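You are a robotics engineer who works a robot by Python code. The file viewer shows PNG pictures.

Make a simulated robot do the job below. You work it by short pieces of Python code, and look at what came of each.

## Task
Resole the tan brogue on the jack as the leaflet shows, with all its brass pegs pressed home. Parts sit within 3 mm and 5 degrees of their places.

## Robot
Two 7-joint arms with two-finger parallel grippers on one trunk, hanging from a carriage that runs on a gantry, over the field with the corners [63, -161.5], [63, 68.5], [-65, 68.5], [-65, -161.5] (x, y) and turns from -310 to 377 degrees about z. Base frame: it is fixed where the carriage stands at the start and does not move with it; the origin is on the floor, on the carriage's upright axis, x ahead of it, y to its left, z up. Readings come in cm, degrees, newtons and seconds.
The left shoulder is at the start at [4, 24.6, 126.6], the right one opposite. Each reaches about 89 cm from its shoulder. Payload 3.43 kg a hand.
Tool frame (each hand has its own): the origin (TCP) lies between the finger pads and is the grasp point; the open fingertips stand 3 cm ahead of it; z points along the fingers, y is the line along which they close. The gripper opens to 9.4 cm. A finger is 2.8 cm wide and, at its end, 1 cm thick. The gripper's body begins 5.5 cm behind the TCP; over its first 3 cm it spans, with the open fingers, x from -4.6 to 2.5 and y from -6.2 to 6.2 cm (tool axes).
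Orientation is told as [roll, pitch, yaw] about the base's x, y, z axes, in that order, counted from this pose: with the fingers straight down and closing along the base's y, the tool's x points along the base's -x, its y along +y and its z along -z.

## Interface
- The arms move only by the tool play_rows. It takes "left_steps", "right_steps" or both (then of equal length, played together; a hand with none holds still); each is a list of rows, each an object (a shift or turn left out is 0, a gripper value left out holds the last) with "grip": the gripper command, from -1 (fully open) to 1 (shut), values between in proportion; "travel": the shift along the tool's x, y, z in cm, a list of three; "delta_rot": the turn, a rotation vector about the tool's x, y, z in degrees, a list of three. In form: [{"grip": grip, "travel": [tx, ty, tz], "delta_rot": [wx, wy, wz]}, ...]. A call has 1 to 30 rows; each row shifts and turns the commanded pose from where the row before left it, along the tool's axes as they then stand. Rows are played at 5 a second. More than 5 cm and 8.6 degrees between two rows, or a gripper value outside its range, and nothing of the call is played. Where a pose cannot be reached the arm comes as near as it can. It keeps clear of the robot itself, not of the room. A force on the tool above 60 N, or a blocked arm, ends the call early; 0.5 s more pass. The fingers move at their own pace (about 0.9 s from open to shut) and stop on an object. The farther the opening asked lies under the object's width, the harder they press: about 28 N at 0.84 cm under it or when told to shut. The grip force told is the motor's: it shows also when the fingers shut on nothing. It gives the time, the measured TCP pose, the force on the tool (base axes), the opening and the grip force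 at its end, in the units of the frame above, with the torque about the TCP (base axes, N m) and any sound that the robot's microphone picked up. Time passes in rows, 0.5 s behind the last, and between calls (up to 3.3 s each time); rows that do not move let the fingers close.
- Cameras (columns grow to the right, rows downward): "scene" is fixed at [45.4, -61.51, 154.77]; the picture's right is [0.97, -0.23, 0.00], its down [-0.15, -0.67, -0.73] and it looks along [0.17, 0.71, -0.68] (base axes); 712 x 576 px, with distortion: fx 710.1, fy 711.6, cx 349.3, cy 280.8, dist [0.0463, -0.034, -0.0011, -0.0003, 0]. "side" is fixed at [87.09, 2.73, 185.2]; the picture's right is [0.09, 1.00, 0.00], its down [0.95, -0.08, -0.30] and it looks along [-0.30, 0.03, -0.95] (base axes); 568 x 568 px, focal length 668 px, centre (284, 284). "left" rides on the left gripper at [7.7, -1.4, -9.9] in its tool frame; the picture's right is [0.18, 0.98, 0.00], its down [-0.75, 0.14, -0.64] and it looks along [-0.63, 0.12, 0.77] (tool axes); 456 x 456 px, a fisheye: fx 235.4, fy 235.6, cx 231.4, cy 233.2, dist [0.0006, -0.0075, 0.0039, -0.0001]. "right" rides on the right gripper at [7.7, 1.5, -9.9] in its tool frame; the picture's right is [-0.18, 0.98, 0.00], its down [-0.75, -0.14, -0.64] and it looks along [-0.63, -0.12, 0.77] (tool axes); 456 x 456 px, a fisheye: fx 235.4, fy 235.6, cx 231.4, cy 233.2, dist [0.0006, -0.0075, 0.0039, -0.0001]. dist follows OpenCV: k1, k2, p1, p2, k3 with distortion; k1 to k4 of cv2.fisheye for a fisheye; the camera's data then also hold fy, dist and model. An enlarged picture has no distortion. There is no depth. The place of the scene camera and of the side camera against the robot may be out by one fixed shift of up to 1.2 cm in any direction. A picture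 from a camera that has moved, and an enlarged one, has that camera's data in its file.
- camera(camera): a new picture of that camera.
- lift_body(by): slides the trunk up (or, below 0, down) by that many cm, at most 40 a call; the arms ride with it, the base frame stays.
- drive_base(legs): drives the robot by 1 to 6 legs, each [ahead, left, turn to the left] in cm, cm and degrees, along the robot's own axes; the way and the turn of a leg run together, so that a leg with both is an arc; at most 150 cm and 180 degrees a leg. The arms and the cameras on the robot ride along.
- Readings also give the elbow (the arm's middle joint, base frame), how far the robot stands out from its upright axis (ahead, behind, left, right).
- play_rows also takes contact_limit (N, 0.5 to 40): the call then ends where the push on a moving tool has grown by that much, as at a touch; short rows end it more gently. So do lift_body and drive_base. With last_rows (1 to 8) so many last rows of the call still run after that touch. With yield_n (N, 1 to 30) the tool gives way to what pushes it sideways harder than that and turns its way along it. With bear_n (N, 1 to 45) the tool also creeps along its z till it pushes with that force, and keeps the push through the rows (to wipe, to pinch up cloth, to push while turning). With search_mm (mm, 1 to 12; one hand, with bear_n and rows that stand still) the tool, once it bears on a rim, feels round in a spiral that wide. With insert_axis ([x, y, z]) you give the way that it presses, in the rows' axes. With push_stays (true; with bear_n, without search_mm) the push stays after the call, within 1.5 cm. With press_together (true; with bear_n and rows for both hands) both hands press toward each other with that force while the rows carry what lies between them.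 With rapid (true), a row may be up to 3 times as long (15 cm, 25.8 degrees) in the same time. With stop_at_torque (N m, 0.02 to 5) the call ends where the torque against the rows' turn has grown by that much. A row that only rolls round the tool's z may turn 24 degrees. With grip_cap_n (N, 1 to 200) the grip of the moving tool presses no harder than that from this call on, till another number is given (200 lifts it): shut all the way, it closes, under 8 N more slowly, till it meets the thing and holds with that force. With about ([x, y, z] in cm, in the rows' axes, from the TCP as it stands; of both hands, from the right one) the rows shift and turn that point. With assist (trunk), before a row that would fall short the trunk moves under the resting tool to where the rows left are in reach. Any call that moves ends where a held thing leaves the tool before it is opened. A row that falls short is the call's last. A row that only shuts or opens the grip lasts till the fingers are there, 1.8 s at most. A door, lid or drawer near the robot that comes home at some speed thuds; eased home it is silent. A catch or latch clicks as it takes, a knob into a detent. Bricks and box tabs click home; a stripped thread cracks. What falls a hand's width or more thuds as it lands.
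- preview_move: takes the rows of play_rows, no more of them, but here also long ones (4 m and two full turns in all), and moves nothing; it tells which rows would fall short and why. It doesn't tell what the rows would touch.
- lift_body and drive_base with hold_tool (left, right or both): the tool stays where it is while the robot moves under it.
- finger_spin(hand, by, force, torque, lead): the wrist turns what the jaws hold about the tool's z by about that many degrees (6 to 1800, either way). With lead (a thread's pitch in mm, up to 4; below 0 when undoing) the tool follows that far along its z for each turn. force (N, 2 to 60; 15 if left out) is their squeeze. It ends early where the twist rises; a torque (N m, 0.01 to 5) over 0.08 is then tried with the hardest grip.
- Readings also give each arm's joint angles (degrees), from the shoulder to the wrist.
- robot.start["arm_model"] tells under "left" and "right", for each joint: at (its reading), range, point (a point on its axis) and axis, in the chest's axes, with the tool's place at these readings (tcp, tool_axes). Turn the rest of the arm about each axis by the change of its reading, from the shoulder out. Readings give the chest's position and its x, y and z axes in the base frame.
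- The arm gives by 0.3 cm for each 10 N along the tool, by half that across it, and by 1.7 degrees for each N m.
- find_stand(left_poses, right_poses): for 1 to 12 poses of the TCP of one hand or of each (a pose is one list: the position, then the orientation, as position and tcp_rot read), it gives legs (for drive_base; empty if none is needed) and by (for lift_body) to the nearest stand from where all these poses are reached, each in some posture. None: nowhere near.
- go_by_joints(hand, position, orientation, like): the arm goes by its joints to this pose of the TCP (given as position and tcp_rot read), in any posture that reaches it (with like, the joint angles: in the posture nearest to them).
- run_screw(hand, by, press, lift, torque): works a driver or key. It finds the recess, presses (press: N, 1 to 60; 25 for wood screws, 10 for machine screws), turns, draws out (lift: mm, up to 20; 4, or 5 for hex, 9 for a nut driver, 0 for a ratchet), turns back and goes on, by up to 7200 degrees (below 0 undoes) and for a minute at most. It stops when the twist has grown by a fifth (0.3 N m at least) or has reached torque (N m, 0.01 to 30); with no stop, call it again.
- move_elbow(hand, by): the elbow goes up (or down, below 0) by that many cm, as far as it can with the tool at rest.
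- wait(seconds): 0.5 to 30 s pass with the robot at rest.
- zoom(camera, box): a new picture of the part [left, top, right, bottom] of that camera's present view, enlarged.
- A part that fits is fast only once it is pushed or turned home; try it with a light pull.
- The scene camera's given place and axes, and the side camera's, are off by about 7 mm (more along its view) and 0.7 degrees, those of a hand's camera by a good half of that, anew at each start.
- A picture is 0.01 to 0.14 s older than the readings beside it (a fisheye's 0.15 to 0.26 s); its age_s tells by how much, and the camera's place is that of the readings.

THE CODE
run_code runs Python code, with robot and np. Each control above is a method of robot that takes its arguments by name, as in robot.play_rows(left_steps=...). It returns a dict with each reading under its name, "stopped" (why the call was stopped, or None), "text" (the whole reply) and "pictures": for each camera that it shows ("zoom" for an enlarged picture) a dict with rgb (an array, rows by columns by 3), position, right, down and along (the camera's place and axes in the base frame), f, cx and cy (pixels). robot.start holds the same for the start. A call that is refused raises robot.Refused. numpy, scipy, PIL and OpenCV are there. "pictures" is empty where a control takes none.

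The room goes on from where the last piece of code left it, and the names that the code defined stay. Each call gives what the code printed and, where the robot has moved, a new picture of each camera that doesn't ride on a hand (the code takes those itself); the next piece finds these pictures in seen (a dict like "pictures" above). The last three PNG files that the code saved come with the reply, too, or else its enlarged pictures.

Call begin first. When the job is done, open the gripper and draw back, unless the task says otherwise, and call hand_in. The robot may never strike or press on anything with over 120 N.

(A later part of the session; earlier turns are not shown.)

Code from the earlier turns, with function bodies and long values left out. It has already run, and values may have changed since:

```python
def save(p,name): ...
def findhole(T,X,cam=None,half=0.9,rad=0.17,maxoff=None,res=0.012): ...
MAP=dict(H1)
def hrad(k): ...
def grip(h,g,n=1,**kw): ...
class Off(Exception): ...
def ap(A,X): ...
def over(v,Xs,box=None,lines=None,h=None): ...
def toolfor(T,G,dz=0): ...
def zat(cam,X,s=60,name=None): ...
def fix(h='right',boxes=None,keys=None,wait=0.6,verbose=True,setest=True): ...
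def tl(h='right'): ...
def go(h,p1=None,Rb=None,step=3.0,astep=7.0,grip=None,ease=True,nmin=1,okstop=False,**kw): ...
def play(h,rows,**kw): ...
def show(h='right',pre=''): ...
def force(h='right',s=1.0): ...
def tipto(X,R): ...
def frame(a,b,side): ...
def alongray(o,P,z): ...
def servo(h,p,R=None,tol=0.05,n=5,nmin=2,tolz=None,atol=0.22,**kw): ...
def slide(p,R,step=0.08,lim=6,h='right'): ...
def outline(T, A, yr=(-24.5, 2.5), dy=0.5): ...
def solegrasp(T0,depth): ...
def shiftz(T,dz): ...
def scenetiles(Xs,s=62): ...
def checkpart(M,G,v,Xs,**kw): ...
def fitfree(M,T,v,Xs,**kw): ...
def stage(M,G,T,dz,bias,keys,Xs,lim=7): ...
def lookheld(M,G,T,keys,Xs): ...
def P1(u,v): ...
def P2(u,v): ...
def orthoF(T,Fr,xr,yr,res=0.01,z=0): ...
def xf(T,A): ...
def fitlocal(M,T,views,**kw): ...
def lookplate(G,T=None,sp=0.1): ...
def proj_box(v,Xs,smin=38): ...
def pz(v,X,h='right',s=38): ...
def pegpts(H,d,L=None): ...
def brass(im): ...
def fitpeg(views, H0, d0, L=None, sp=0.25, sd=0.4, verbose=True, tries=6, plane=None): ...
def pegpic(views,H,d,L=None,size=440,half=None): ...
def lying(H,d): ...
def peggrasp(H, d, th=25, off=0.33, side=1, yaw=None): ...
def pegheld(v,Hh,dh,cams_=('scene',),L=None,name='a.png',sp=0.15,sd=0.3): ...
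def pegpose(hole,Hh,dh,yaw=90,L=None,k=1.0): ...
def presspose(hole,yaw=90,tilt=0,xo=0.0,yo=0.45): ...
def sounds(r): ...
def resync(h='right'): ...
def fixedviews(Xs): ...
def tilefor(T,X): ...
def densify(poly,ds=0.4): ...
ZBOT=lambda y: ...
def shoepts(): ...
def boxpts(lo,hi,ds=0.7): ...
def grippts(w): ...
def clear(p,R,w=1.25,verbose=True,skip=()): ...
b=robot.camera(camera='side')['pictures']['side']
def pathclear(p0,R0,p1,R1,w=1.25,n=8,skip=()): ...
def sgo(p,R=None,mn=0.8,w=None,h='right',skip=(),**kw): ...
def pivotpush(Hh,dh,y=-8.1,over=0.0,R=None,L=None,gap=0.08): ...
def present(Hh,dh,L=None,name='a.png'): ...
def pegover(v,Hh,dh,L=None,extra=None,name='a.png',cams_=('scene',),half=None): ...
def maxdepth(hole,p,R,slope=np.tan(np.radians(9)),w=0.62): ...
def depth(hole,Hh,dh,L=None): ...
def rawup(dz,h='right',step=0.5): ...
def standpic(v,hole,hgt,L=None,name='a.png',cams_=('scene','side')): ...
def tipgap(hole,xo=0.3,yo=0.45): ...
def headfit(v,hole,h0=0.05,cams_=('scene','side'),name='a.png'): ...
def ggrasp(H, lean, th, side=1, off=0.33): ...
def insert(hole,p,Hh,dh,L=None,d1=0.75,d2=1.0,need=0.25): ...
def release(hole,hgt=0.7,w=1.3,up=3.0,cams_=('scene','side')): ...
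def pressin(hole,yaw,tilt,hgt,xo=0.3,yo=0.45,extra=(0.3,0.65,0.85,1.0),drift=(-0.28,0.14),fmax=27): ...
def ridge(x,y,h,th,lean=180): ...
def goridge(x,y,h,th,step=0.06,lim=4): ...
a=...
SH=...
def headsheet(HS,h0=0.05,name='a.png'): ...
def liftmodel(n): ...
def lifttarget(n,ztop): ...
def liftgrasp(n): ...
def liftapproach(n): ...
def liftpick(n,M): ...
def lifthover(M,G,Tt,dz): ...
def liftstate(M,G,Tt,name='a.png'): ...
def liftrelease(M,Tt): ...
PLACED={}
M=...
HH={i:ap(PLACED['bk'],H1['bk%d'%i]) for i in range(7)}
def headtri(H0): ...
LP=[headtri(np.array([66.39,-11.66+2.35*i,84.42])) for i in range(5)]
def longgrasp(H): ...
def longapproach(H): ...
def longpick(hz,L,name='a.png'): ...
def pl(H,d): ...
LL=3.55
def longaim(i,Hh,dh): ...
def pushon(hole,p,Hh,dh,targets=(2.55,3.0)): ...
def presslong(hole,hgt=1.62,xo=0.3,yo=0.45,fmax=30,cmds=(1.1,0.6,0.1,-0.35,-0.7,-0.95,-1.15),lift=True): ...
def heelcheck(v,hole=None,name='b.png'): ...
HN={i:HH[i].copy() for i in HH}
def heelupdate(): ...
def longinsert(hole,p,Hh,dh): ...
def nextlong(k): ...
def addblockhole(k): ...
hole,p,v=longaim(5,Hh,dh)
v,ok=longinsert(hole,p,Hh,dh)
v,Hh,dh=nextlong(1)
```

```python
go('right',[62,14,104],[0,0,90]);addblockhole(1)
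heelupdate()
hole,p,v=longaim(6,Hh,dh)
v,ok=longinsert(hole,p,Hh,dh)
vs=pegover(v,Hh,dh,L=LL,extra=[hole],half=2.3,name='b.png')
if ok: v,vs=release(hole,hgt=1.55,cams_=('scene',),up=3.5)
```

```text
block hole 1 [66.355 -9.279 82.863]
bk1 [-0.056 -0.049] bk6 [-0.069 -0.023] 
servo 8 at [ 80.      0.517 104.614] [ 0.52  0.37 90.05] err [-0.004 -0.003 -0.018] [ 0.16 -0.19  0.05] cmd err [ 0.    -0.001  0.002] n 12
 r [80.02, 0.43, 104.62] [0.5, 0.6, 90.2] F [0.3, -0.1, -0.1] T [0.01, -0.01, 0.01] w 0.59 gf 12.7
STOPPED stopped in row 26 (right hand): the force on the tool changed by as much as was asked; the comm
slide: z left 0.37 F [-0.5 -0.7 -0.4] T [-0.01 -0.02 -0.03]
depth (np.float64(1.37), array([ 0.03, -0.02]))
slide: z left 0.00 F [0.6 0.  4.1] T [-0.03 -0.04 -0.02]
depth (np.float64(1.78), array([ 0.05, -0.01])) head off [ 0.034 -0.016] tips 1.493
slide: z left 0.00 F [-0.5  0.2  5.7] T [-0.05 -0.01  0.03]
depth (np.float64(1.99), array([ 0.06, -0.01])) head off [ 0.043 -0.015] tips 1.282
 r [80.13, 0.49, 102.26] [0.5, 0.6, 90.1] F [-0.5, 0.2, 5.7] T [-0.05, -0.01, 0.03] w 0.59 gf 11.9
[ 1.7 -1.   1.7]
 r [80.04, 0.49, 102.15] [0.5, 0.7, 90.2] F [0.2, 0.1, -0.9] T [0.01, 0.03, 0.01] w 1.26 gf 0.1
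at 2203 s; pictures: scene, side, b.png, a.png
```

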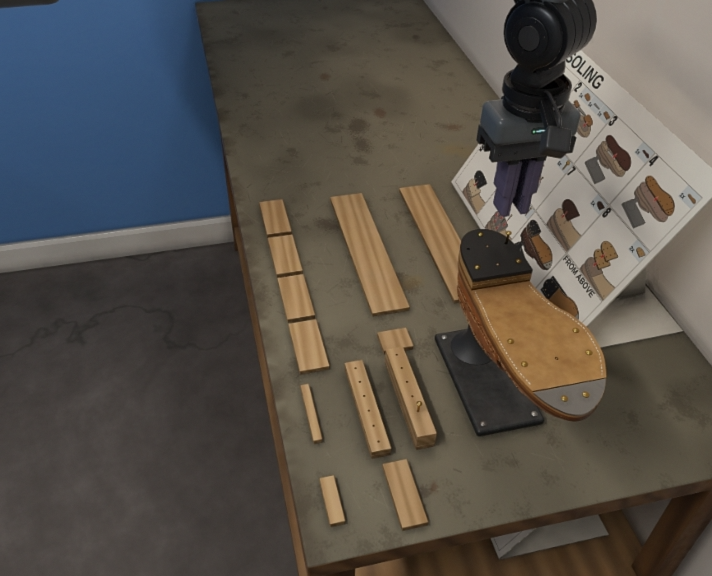

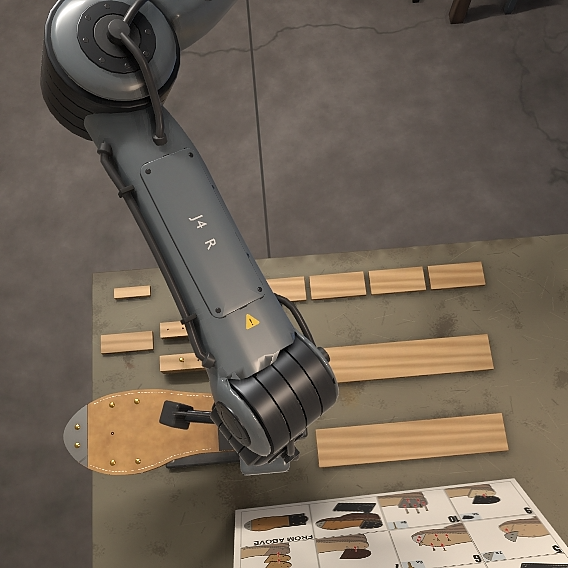

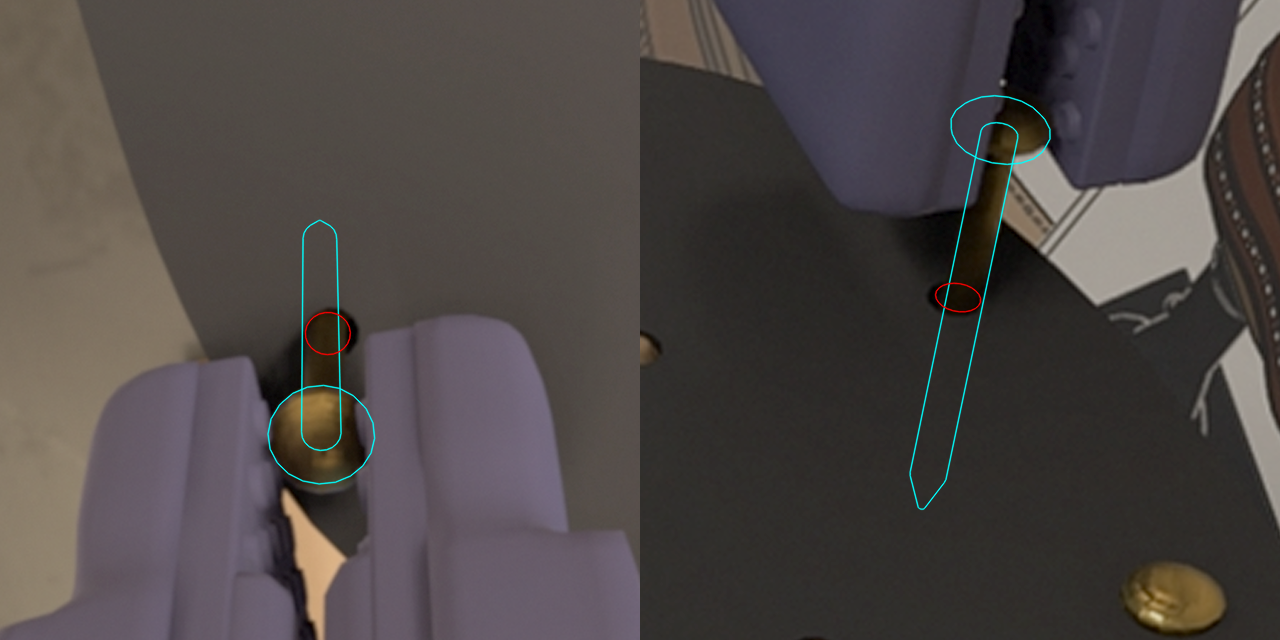

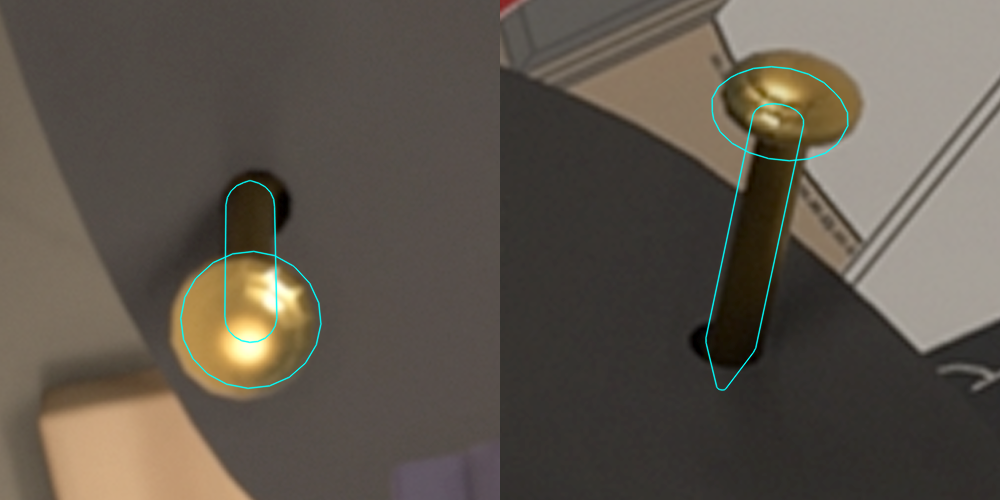

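```python
print(hole, HH)
zat('scene',hole,62,'b.png')
```

```text
[79.97  -0.319 98.078] {0: array([74.948, -3.701, 98.079]), 1: array([75.076, -0.33 , 98.082]), 2: array([77.551, -3.706, 98.077]), 3: array([77.553, -0.306, 98.078]), 4: array([77.556,  1.992, 98.079]), 5: array([80.133, -3.708, 98.079]), 6: array([79.97 , -0.319, 98.078])}
at 2203 s; pictures: b.png
```

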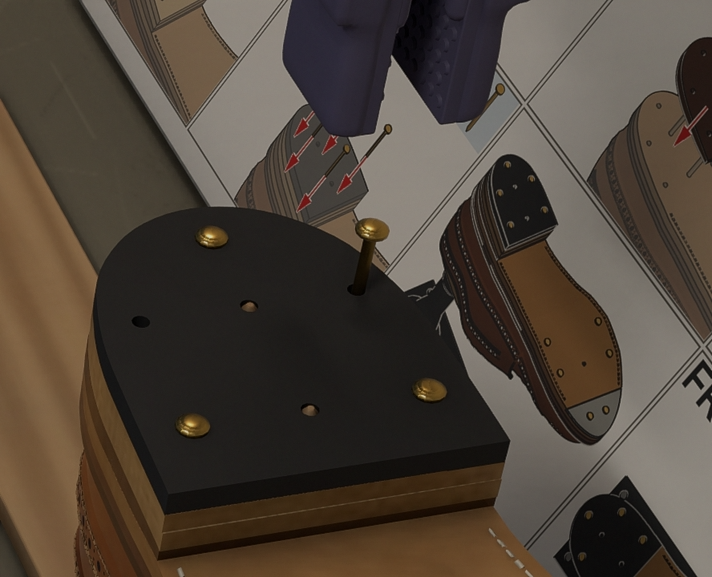

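```python
v=presslong(hole,hgt=1.8,fmax=23);heelcheck(v,hole)
```

```text
servo 1 at [ 80.435  -0.04  103.217] [-0.04  0.06 90.07] err [ 0.015 -0.021 -0.002] [-0.06 -0.04  0.07] cmd err [ 0.004 -0.008 -0.001] n 11
cmd 1.1 F [-2.2  0.1 10.8] gap 1.656 xy [0.106 0.049]
cmd 0.6 F [-5.9  0.3 15.4] gap 1.292 xy [0.102 0.031]
cmd 0.1 F [-3.6  0.4 12.6] gap 0.628 xy [0.059 0.03 ]
cmd -0.35 F [-1.8  1.5 11.7] gap 0.256 xy [0.035 0.032]
cmd -0.7 F [-5.2  2.  16.4] gap 0.14 xy [0.033 0.044]
cmd -0.95 F [-2.   1.  19.9] gap 0.132 xy [0.03 0.04]
cmd -1.15 F [-5.  -0.1 24.6] gap 0.132 xy [0.037 0.042]
bk1 [-0.019 -0.008]
at 2229 s; pictures: scene, side, b.png
```

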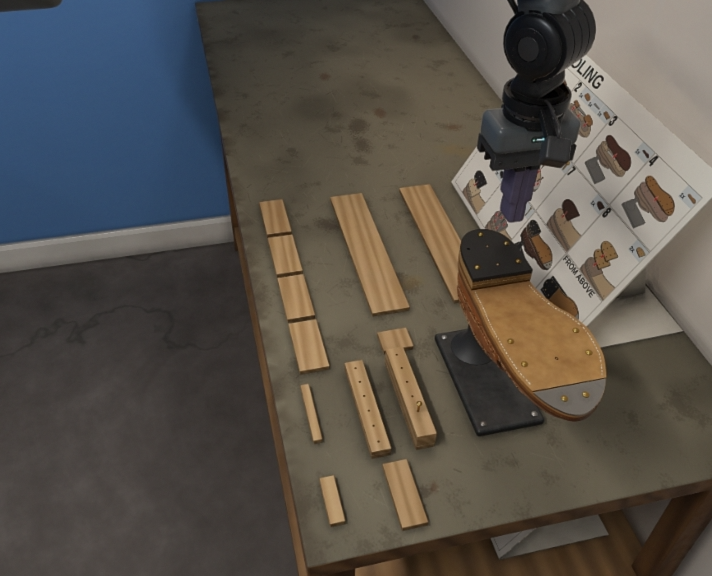

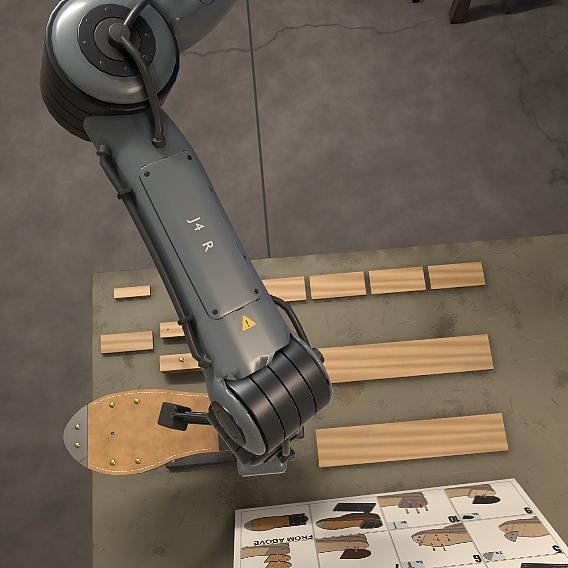

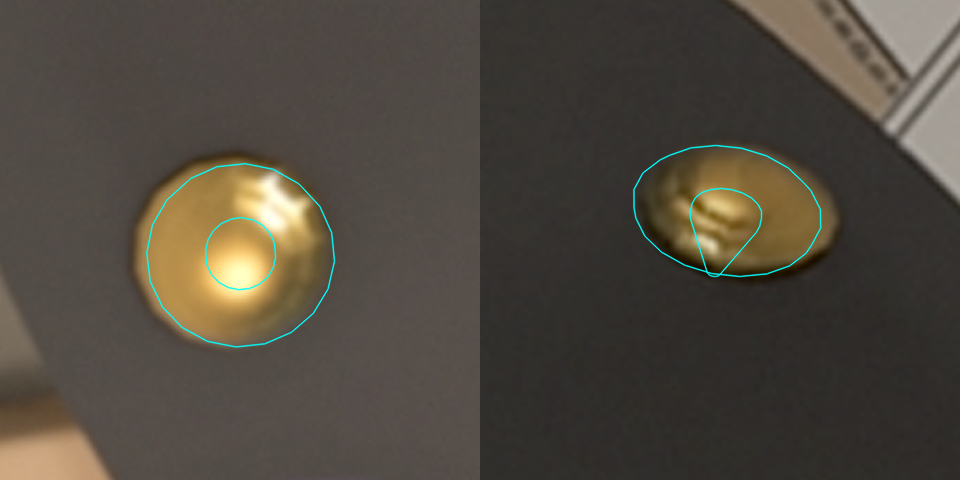

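```python
v,Hh,dh=nextlong(0);print(Hh,dh)
```

```text
peg moved [-0.001 -0.001 -0.007]
servo 4 at [ 66.324 -10.853  87.818] [ 0.07  0.16 90.  ] err [-0.058  0.004 -0.118] [-0.16  0.07  0.  ] cmd err [-0.011  0.002 -0.03 ] n 7
slide: z left 0.00 F [-0.1 -0.1  0.4] T [0.01 0.02 0.  ]
fix [ 66.352 -10.855  86.968] [ 0.103  0.255 90.031] n 6 e 0.22 sd 0.02 vs read [-0.025 -0.006  0.043] vs est [-0.03   0.002 -0.068] [-0.09  0.03  0.03]
head in tool [ 0.791 -0.034  2.535]
 r [66.32, -10.92, 86.86] [0.0, 0.3, 89.9] F [1.0, -0.4, -0.5] T [-0.02, 0.0, 0.0] w 0.6 gf 11.8
 r [66.56, -10.93, 90.65] [0.0, 0.3, 89.9] F [0.0, -0.8, -0.5] T [-0.01, -0.01, 0.01] w 0.6 gf 12.2
in hand: head [ 0.78  -0.001  2.56 ] dir [-0.014  0.037  0.999] pivot -0.8 side 2.1 tip world [58.151 -3.857 90.367]
[ 0.78  -0.001  2.56 ] [-0.014  0.037  0.999]
at 2258 s; pictures: scene, side, a.png, c.png
```

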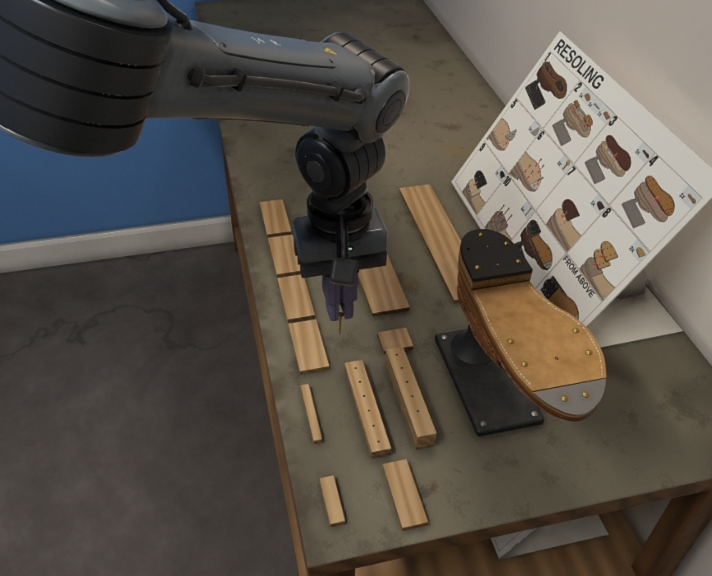

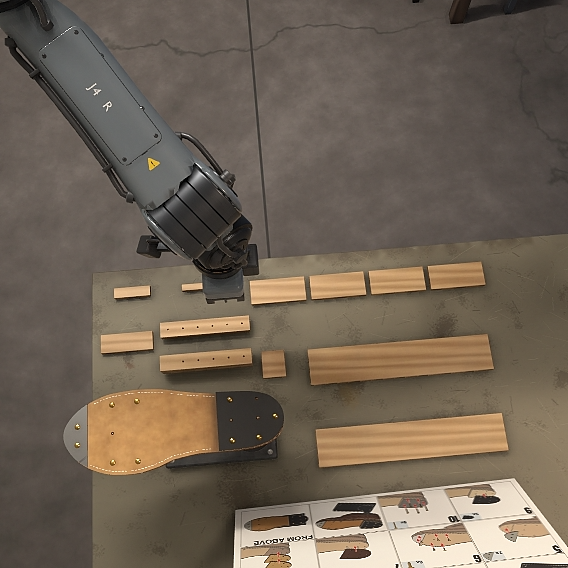

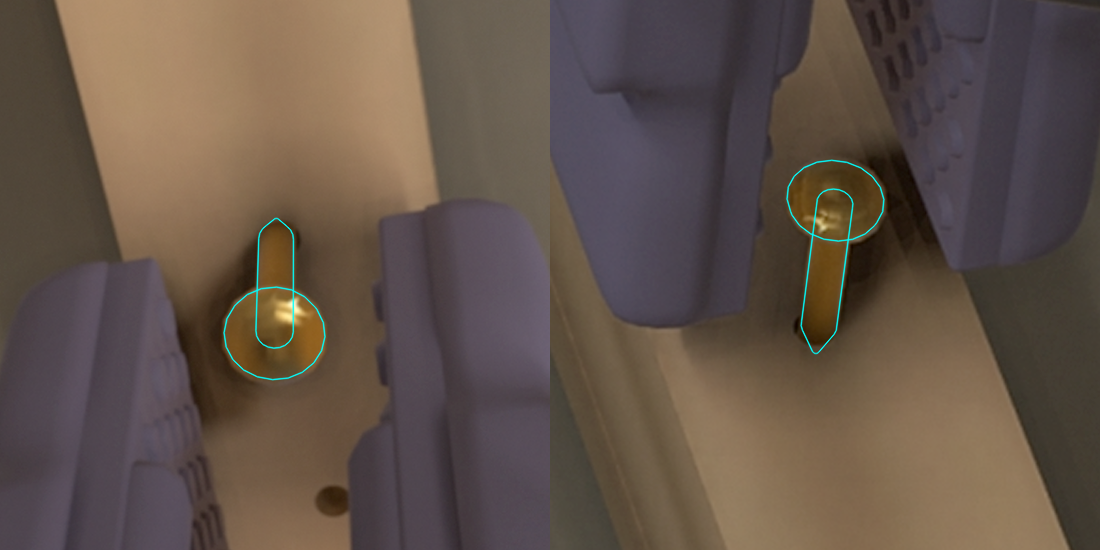

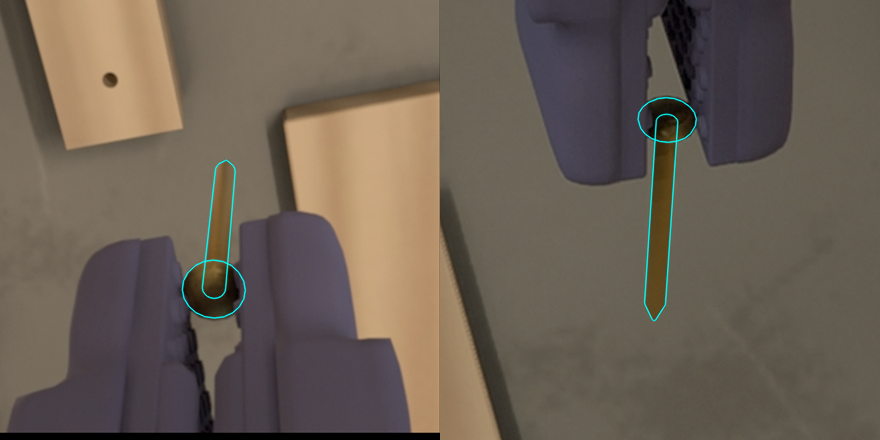

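```python
go('right',[62,14,104],[0,0,90]);addblockhole(0);heelupdate();hole,p,v=longaim(1,Hh,dh)
```

```text
block hole 0 [ 66.362 -11.629  82.87 ]
bk1 [-0.047 -0.033] 
servo 8 at [ 74.92    0.484 104.646] [-2.09  0.81 90.09] err [-0.064 -0.009  0.116] [-0.    0.05  0.1 ] cmd err [-0.01   0.     0.017] n 12
 r [74.95, 0.58, 104.61] [-2.0, 0.8, 90.0] F [0.7, 0.2, -0.7] T [0.04, -0.01, -0.02] w 0.6 gf 12.0
at 2278 s; pictures: scene, side, a.png
```

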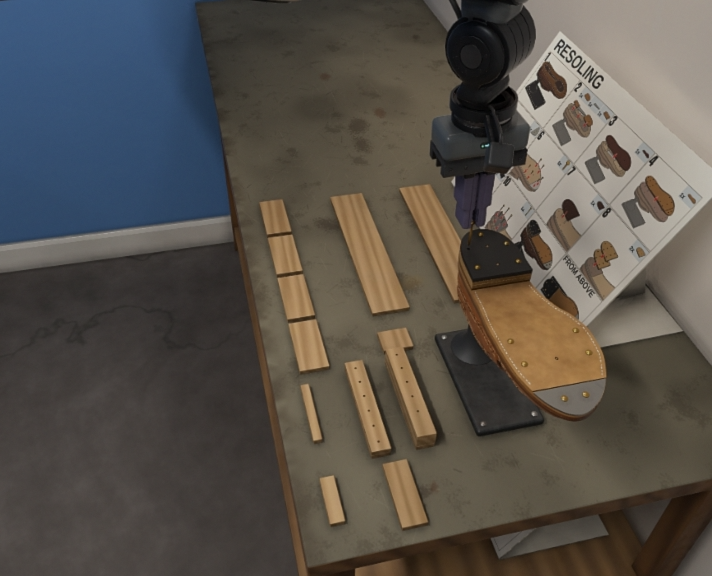

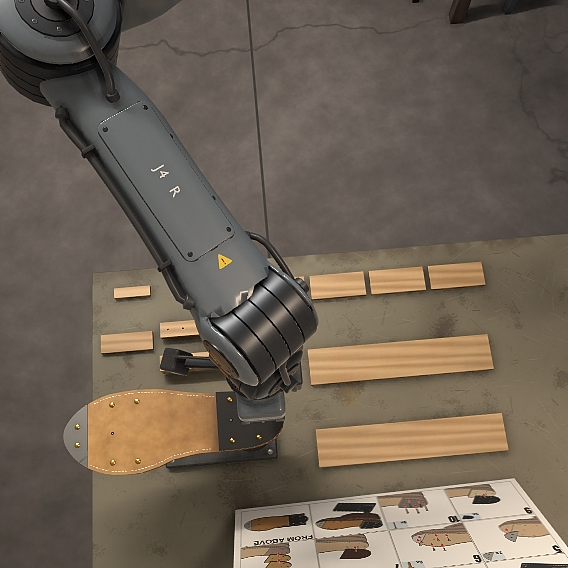

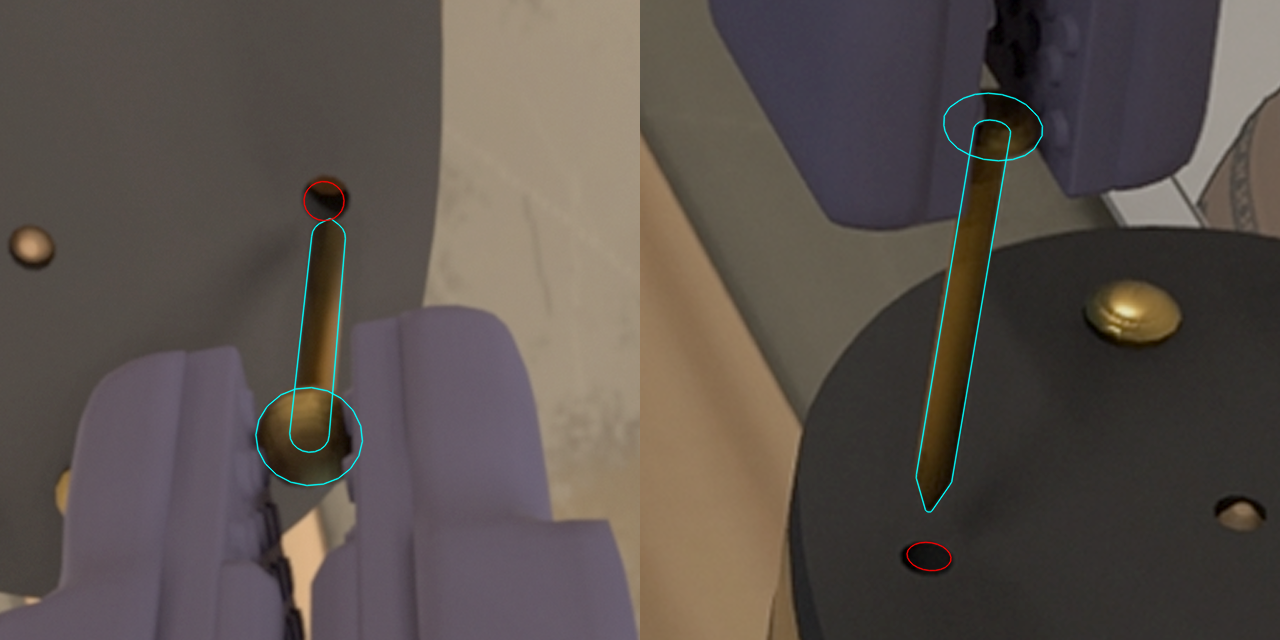

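```python
_,Rr=pegpose(hole,Hh,dh,yaw=90,L=LL)
v=servo('right',p+[0,0,0.35],Rr,tol=0.04,nmin=2,n=6,tolz=0.12)
v,ok=longinsert(hole,p,Hh,dh);print(ok)
vs=pegover(v,Hh,dh,L=LL,extra=[hole],half=2.3)
```

```text
servo 2 at [ 75.023   0.466 104.531] [-1.97  0.83 90.1 ] err [ 0.039 -0.028  0.002] [-0.02  0.17  0.11] cmd err [0.005 0.    0.   ] n 11
STOPPED stopped in row 26 (right hand): the force on the tool changed by as much as was asked; the comm
slide: z left 0.29 F [-0.8 -0.1 -0.5] T [0.02 0.   0.  ]
depth (np.float64(1.38), array([ 0.18, -0.05]))
slide: z left 0.00 F [-0.1  0.3  3.7] T [ 0.01 -0.02 -0.04]
depth (np.float64(1.55), array([ 0.09, -0.  ])) head off [0.086 0.005] tips 1.601
slide: z left 0.00 F [ 0.8 -1.   3.7] T [-0.08 -0.04  0.03]
depth (np.float64(1.95), array([-0.02, -0.01])) head off [-0.025 -0.007] tips 1.194
 r [74.97, 0.5, 102.2] [-2.3, 1.0, 90.0] F [0.8, -1.0, 3.7] T [-0.08, -0.04, 0.03] w 0.6 gf 12.3
True
at 2293 s; pictures: scene, side, a.png
```

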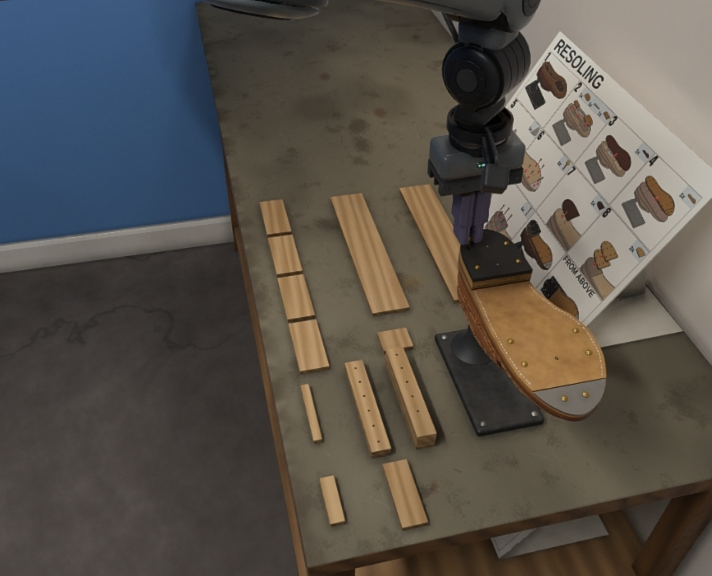

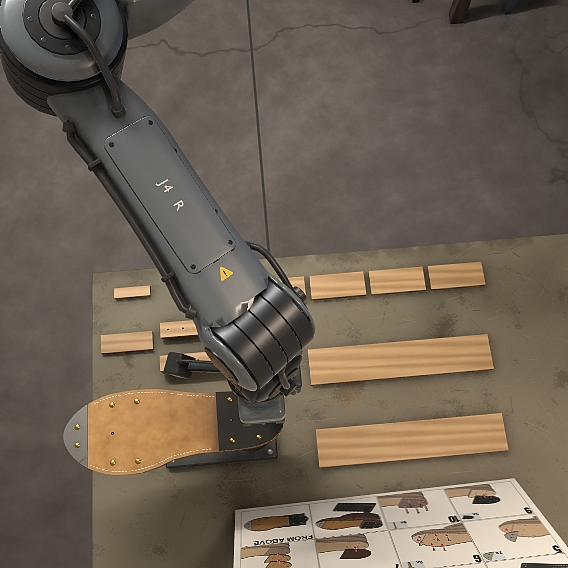

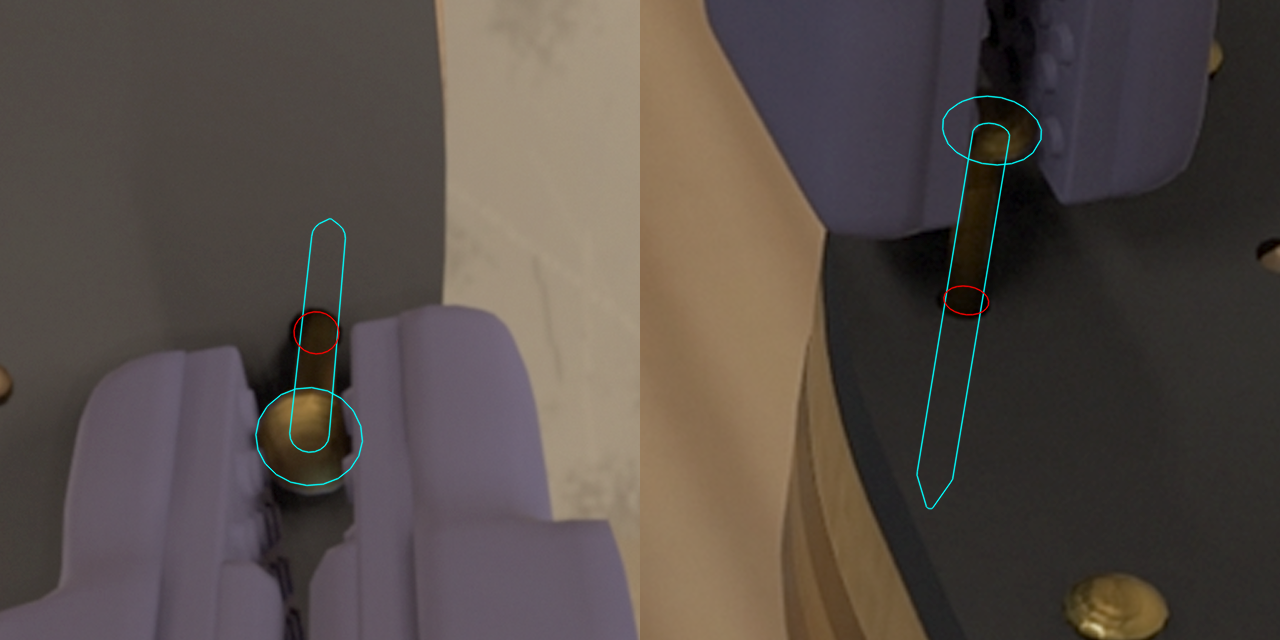

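```python
v,vs=release(hole,hgt=1.55,cams_=('scene',),up=3.5)
```

```text
[ 2.2 -0.3  0.7]
 r [74.71, 0.34, 102.24] [-2.3, 0.9, 90.2] F [0.0, -0.3, -0.8] T [0.0, 0.01, 0.04] w 1.35 gf 0.1
at 2299 s; pictures: scene, side, a.png
```

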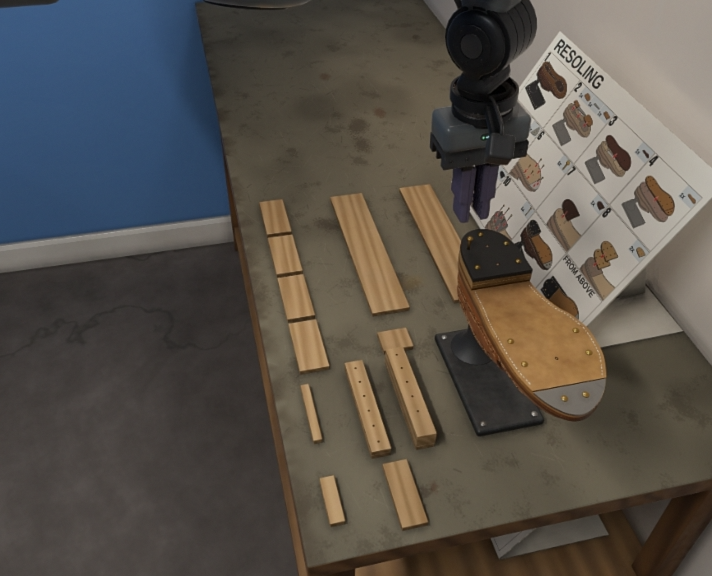

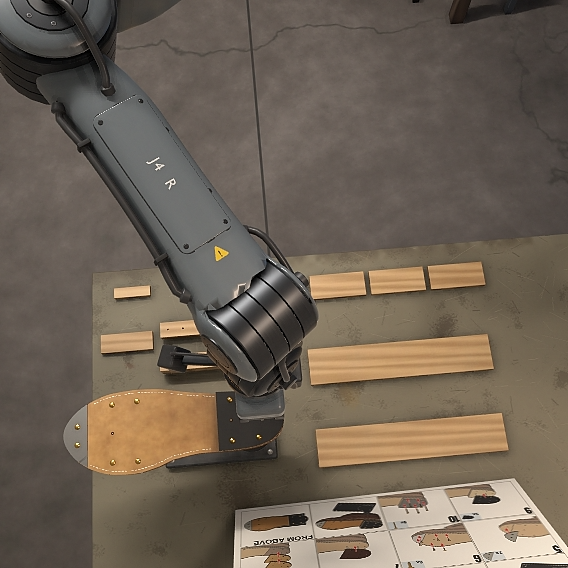

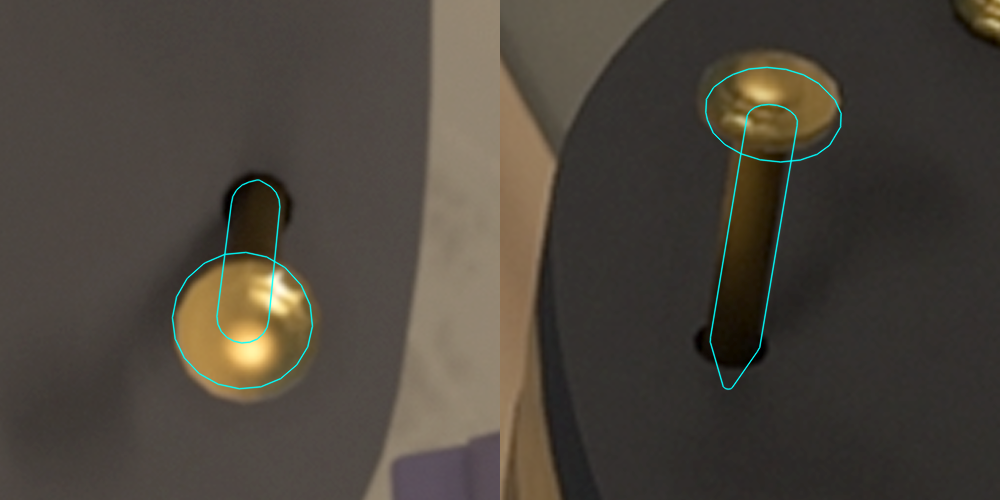

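```python
v=presslong(hole,hgt=1.8,fmax=23);headfit(v,hole,cams_=('scene',),name='b.png')
```

```text
servo 2 at [ 75.527  -0.063 103.272] [-0.09  0.29 90.15] err [-0.004 -0.041  0.049] [-0.29 -0.09  0.15] cmd err [-0.001 -0.007  0.011] n 11
cmd 1.1 F [-2.4  0.6  9.9] gap 1.629 xy [0.172 0.011]
cmd 0.6 F [-2.8  1.1 14.2] gap 1.251 xy [ 0.2   -0.018]
cmd 0.1 F [-2.2  1.1 12. ] gap 0.702 xy [0.147 0.004]
cmd -0.35 F [-2.   2.5 10.7] gap 0.193 xy [ 0.118 -0.002]
cmd -0.7 F [-4.6 -0.5 17.7] gap 0.113 xy [0.144 0.019]
cmd -0.95 F [-5.8  0.5 23.2] gap 0.096 xy [0.154 0.034]
at 2325 s; pictures: scene, side, b.png
```

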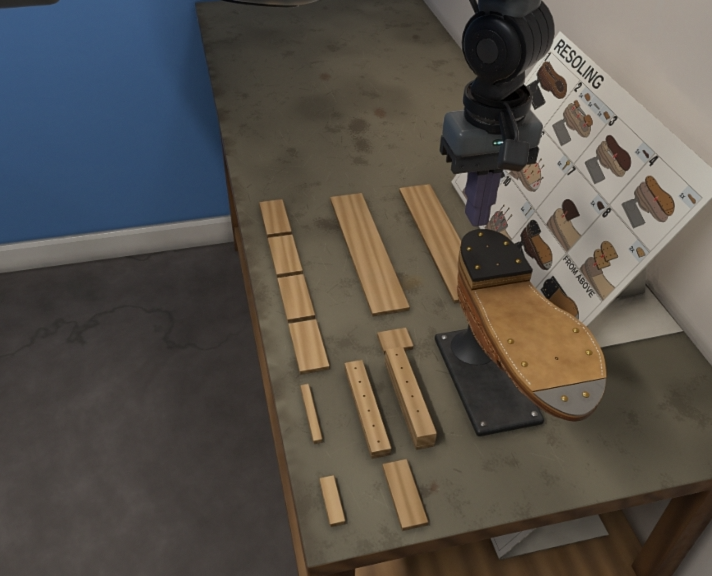

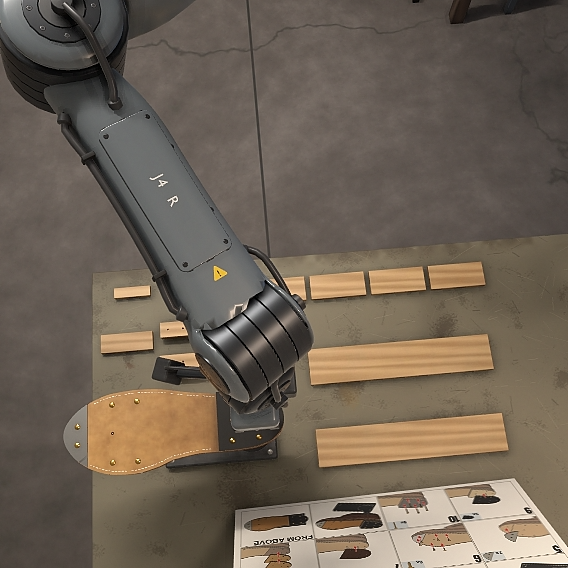

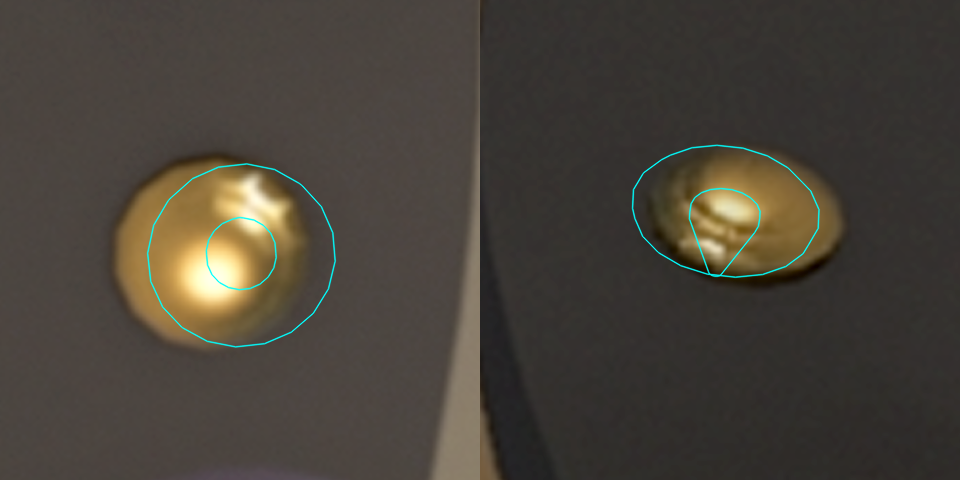

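```python
go('right',[62,14,108],[0,0,90]);grip('right',-1)
robot.wait(seconds=8)
headsheet({i:HN[i] for i in (0,1,4,5,6)})
zat('scene',ap(PLACED['bk'],M['c']),62,'b.png')
zat('scene',[77.5,-12,95],150,'c.png')
```

```text
at 2337 s; pictures: scene, side, a.png, b.png, c.png
```

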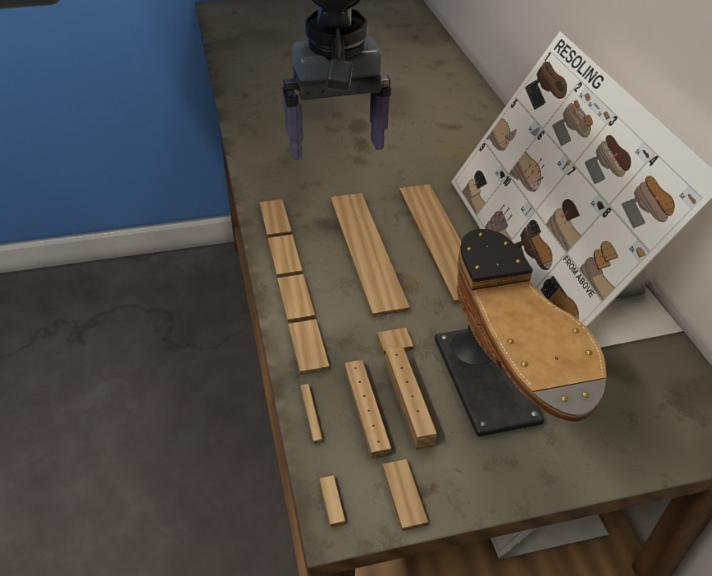

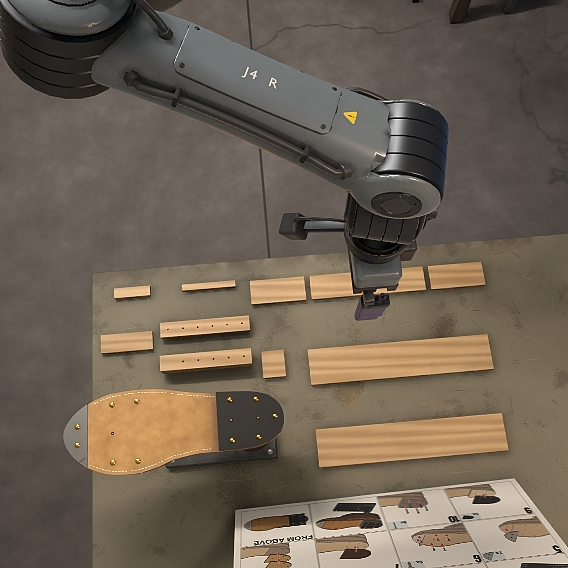

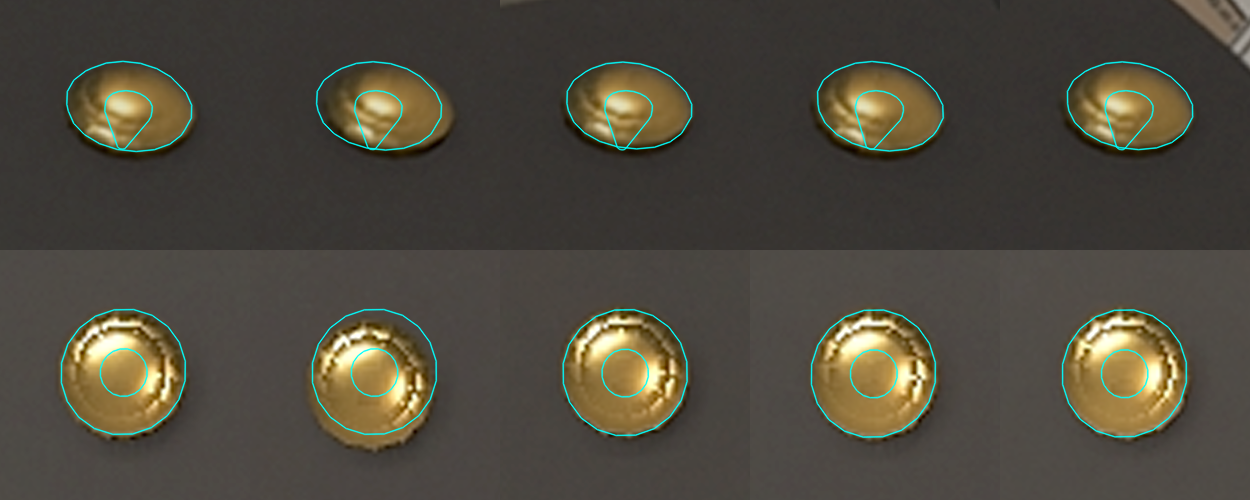

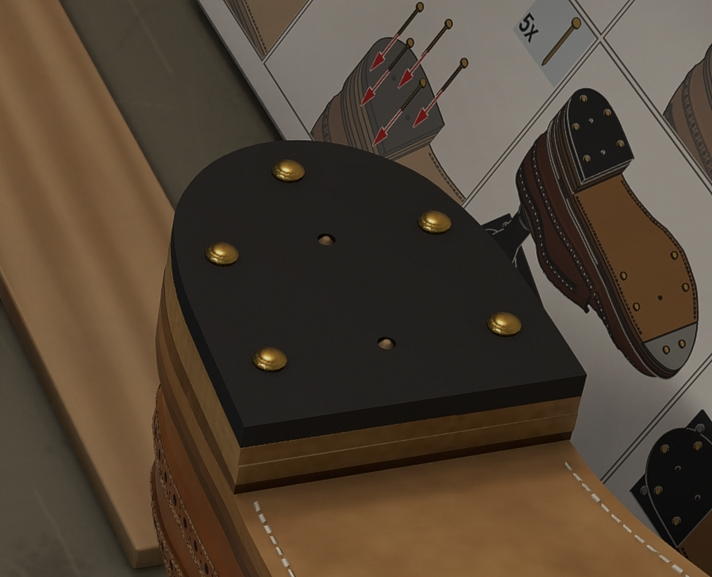

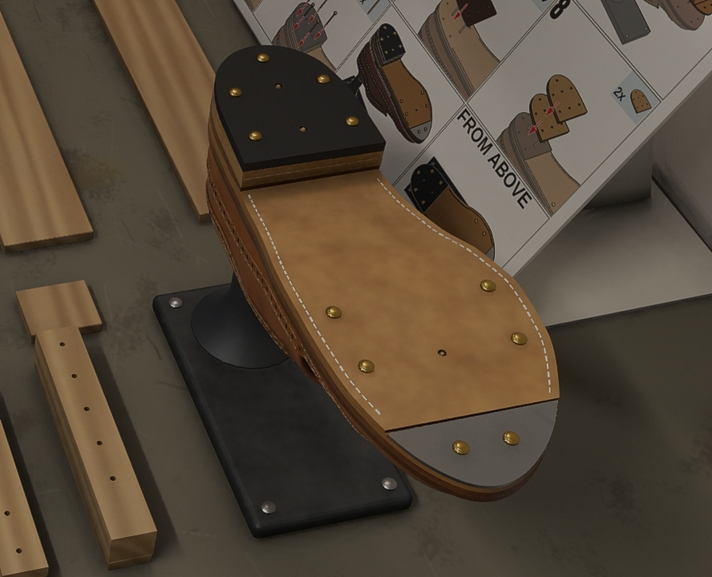

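```python
headsheet(SH)
for i in (0,1,4,5,6):
    try:
        H=headtri(HN[i]+[0,0,0.05]);print('long',i,(H-HN[i]).round(3))
    except Exception as e: print(i,e)
for k,X in SH.items():
    try:
        H=headtri(X+[0,0,0.05]);print('short',k,(H-X).round(3))
    except Exception as e: print(k,e)
headsheet(SH)
zat('side',[77.5,-11,96],125,'b.png')
zat('side',ap(PLACED['bk'],M['c']),48,'c.png')
show()
```

```text
long 0 [0.013 0.005 0.03 ]
long 1 [ 0.073 -0.011  0.037]
long 4 [-0.003  0.011  0.051]
long 5 [0.004 0.018 0.022]
long 6 [0.    0.018 0.035]
short os0 [ 0.052 -0.023  0.072]
short os1 [ 0.051 -0.029  0.065]
short os2 [ 0.052 -0.01   0.07 ]
short os3 [ 0.03  -0.004  0.104]
short os5 [0.061 0.007 0.056]
short os6 [0.048 0.008 0.06 ]
 r [61.79, 14.12, 107.96] [-0.1, 0.3, 90.0] F [0.3, 0.6, 0.3] T [0.03, -0.01, 0.02] w 9.4 gf 0.0
at 2337 s; pictures: a.png, b.png, c.png
```

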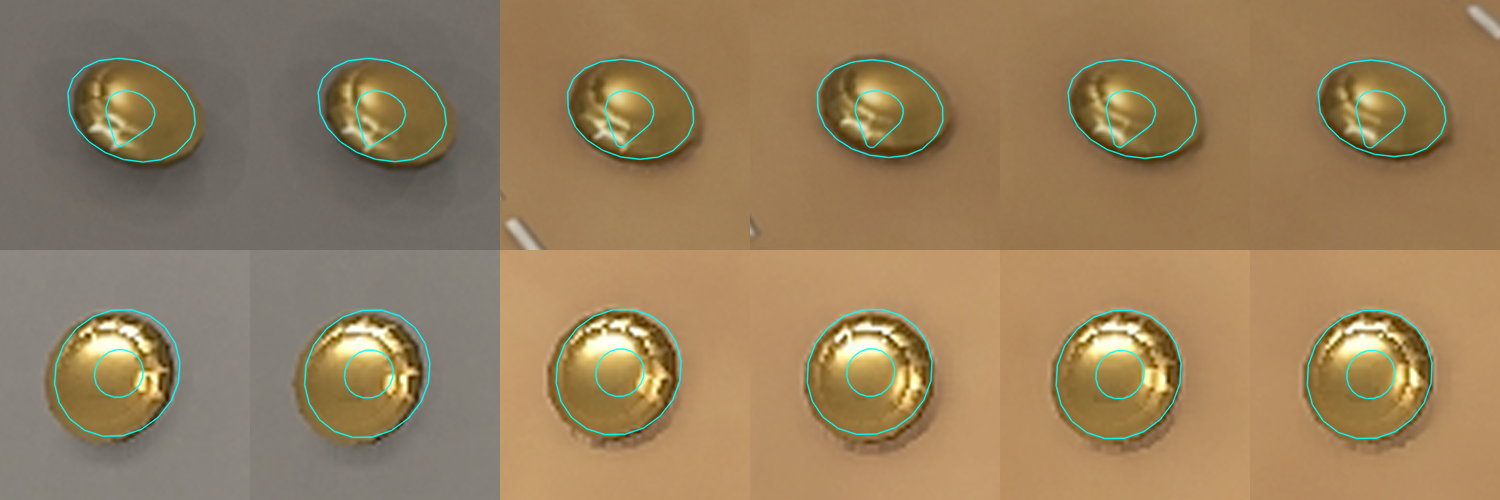

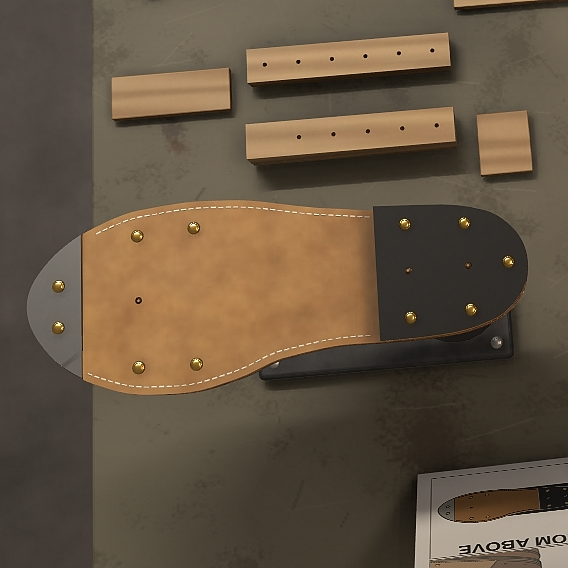

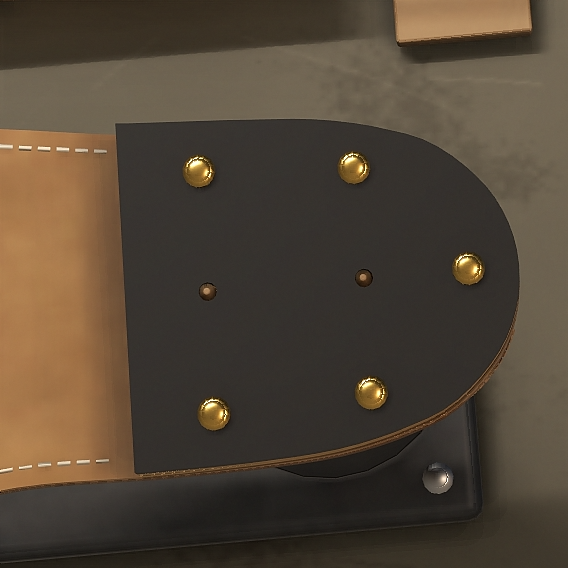

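```python
go('right',[52,14,116],[0,0,90])
robot.wait(seconds=5)
a=robot.start['pictures']
b={c:robot.camera(camera=c)['pictures'][c] for c in ('scene','side')}
save(np.hstack([a['scene']['rgb'],b['scene']['rgb']]),'a.png')
save(np.hstack([a['side']['rgb'],b['side']['rgb']]),'b.png')
headsheet({**{i:HN[i] for i in (0,1,4,5,6)}},name='c.png');show()
```

```text
r [54.7, 14.11, 113.75] [-0.2, 0.3, 90.0] F [0.4, 0.5, 0.5] T [0.02, 0.01, -0.03] w 9.4 gf 0.1
Traceback (most recent call last):
  File "code215", line 1, in <module>
    go('right',[52,14,116],[0,0,90])
    ~~^^^^^^^^^^^^^^^^^^^^^^^^^^^^^^
  File "code30", line 28, in go
    if not okstop or short: show(h);raise Off(f"off target {pr-p1} {np.degrees(rv(Rr@Rb.T))} {r['stopped']} {short}")
                                    ^^^^^^^^^^^^^^^^^^^^^^^^^^^^^^^^^^^^^^^^^^^^^^^^^^^^^^^^^^^^^^^^^^^^^^^^^^^^^^^^^
Off: off target [ 2.738  0.061 -2.263] [-0.232 -0.212 -0.037] None ['right hand out of reach, approached as far as the arm can: row 6 (row 6: joint 4, 5 at its end (1 is at the shoulder); short by 1.5 cm and 0.0 degrees)']
at 2338 s; pictures: scene, side
```

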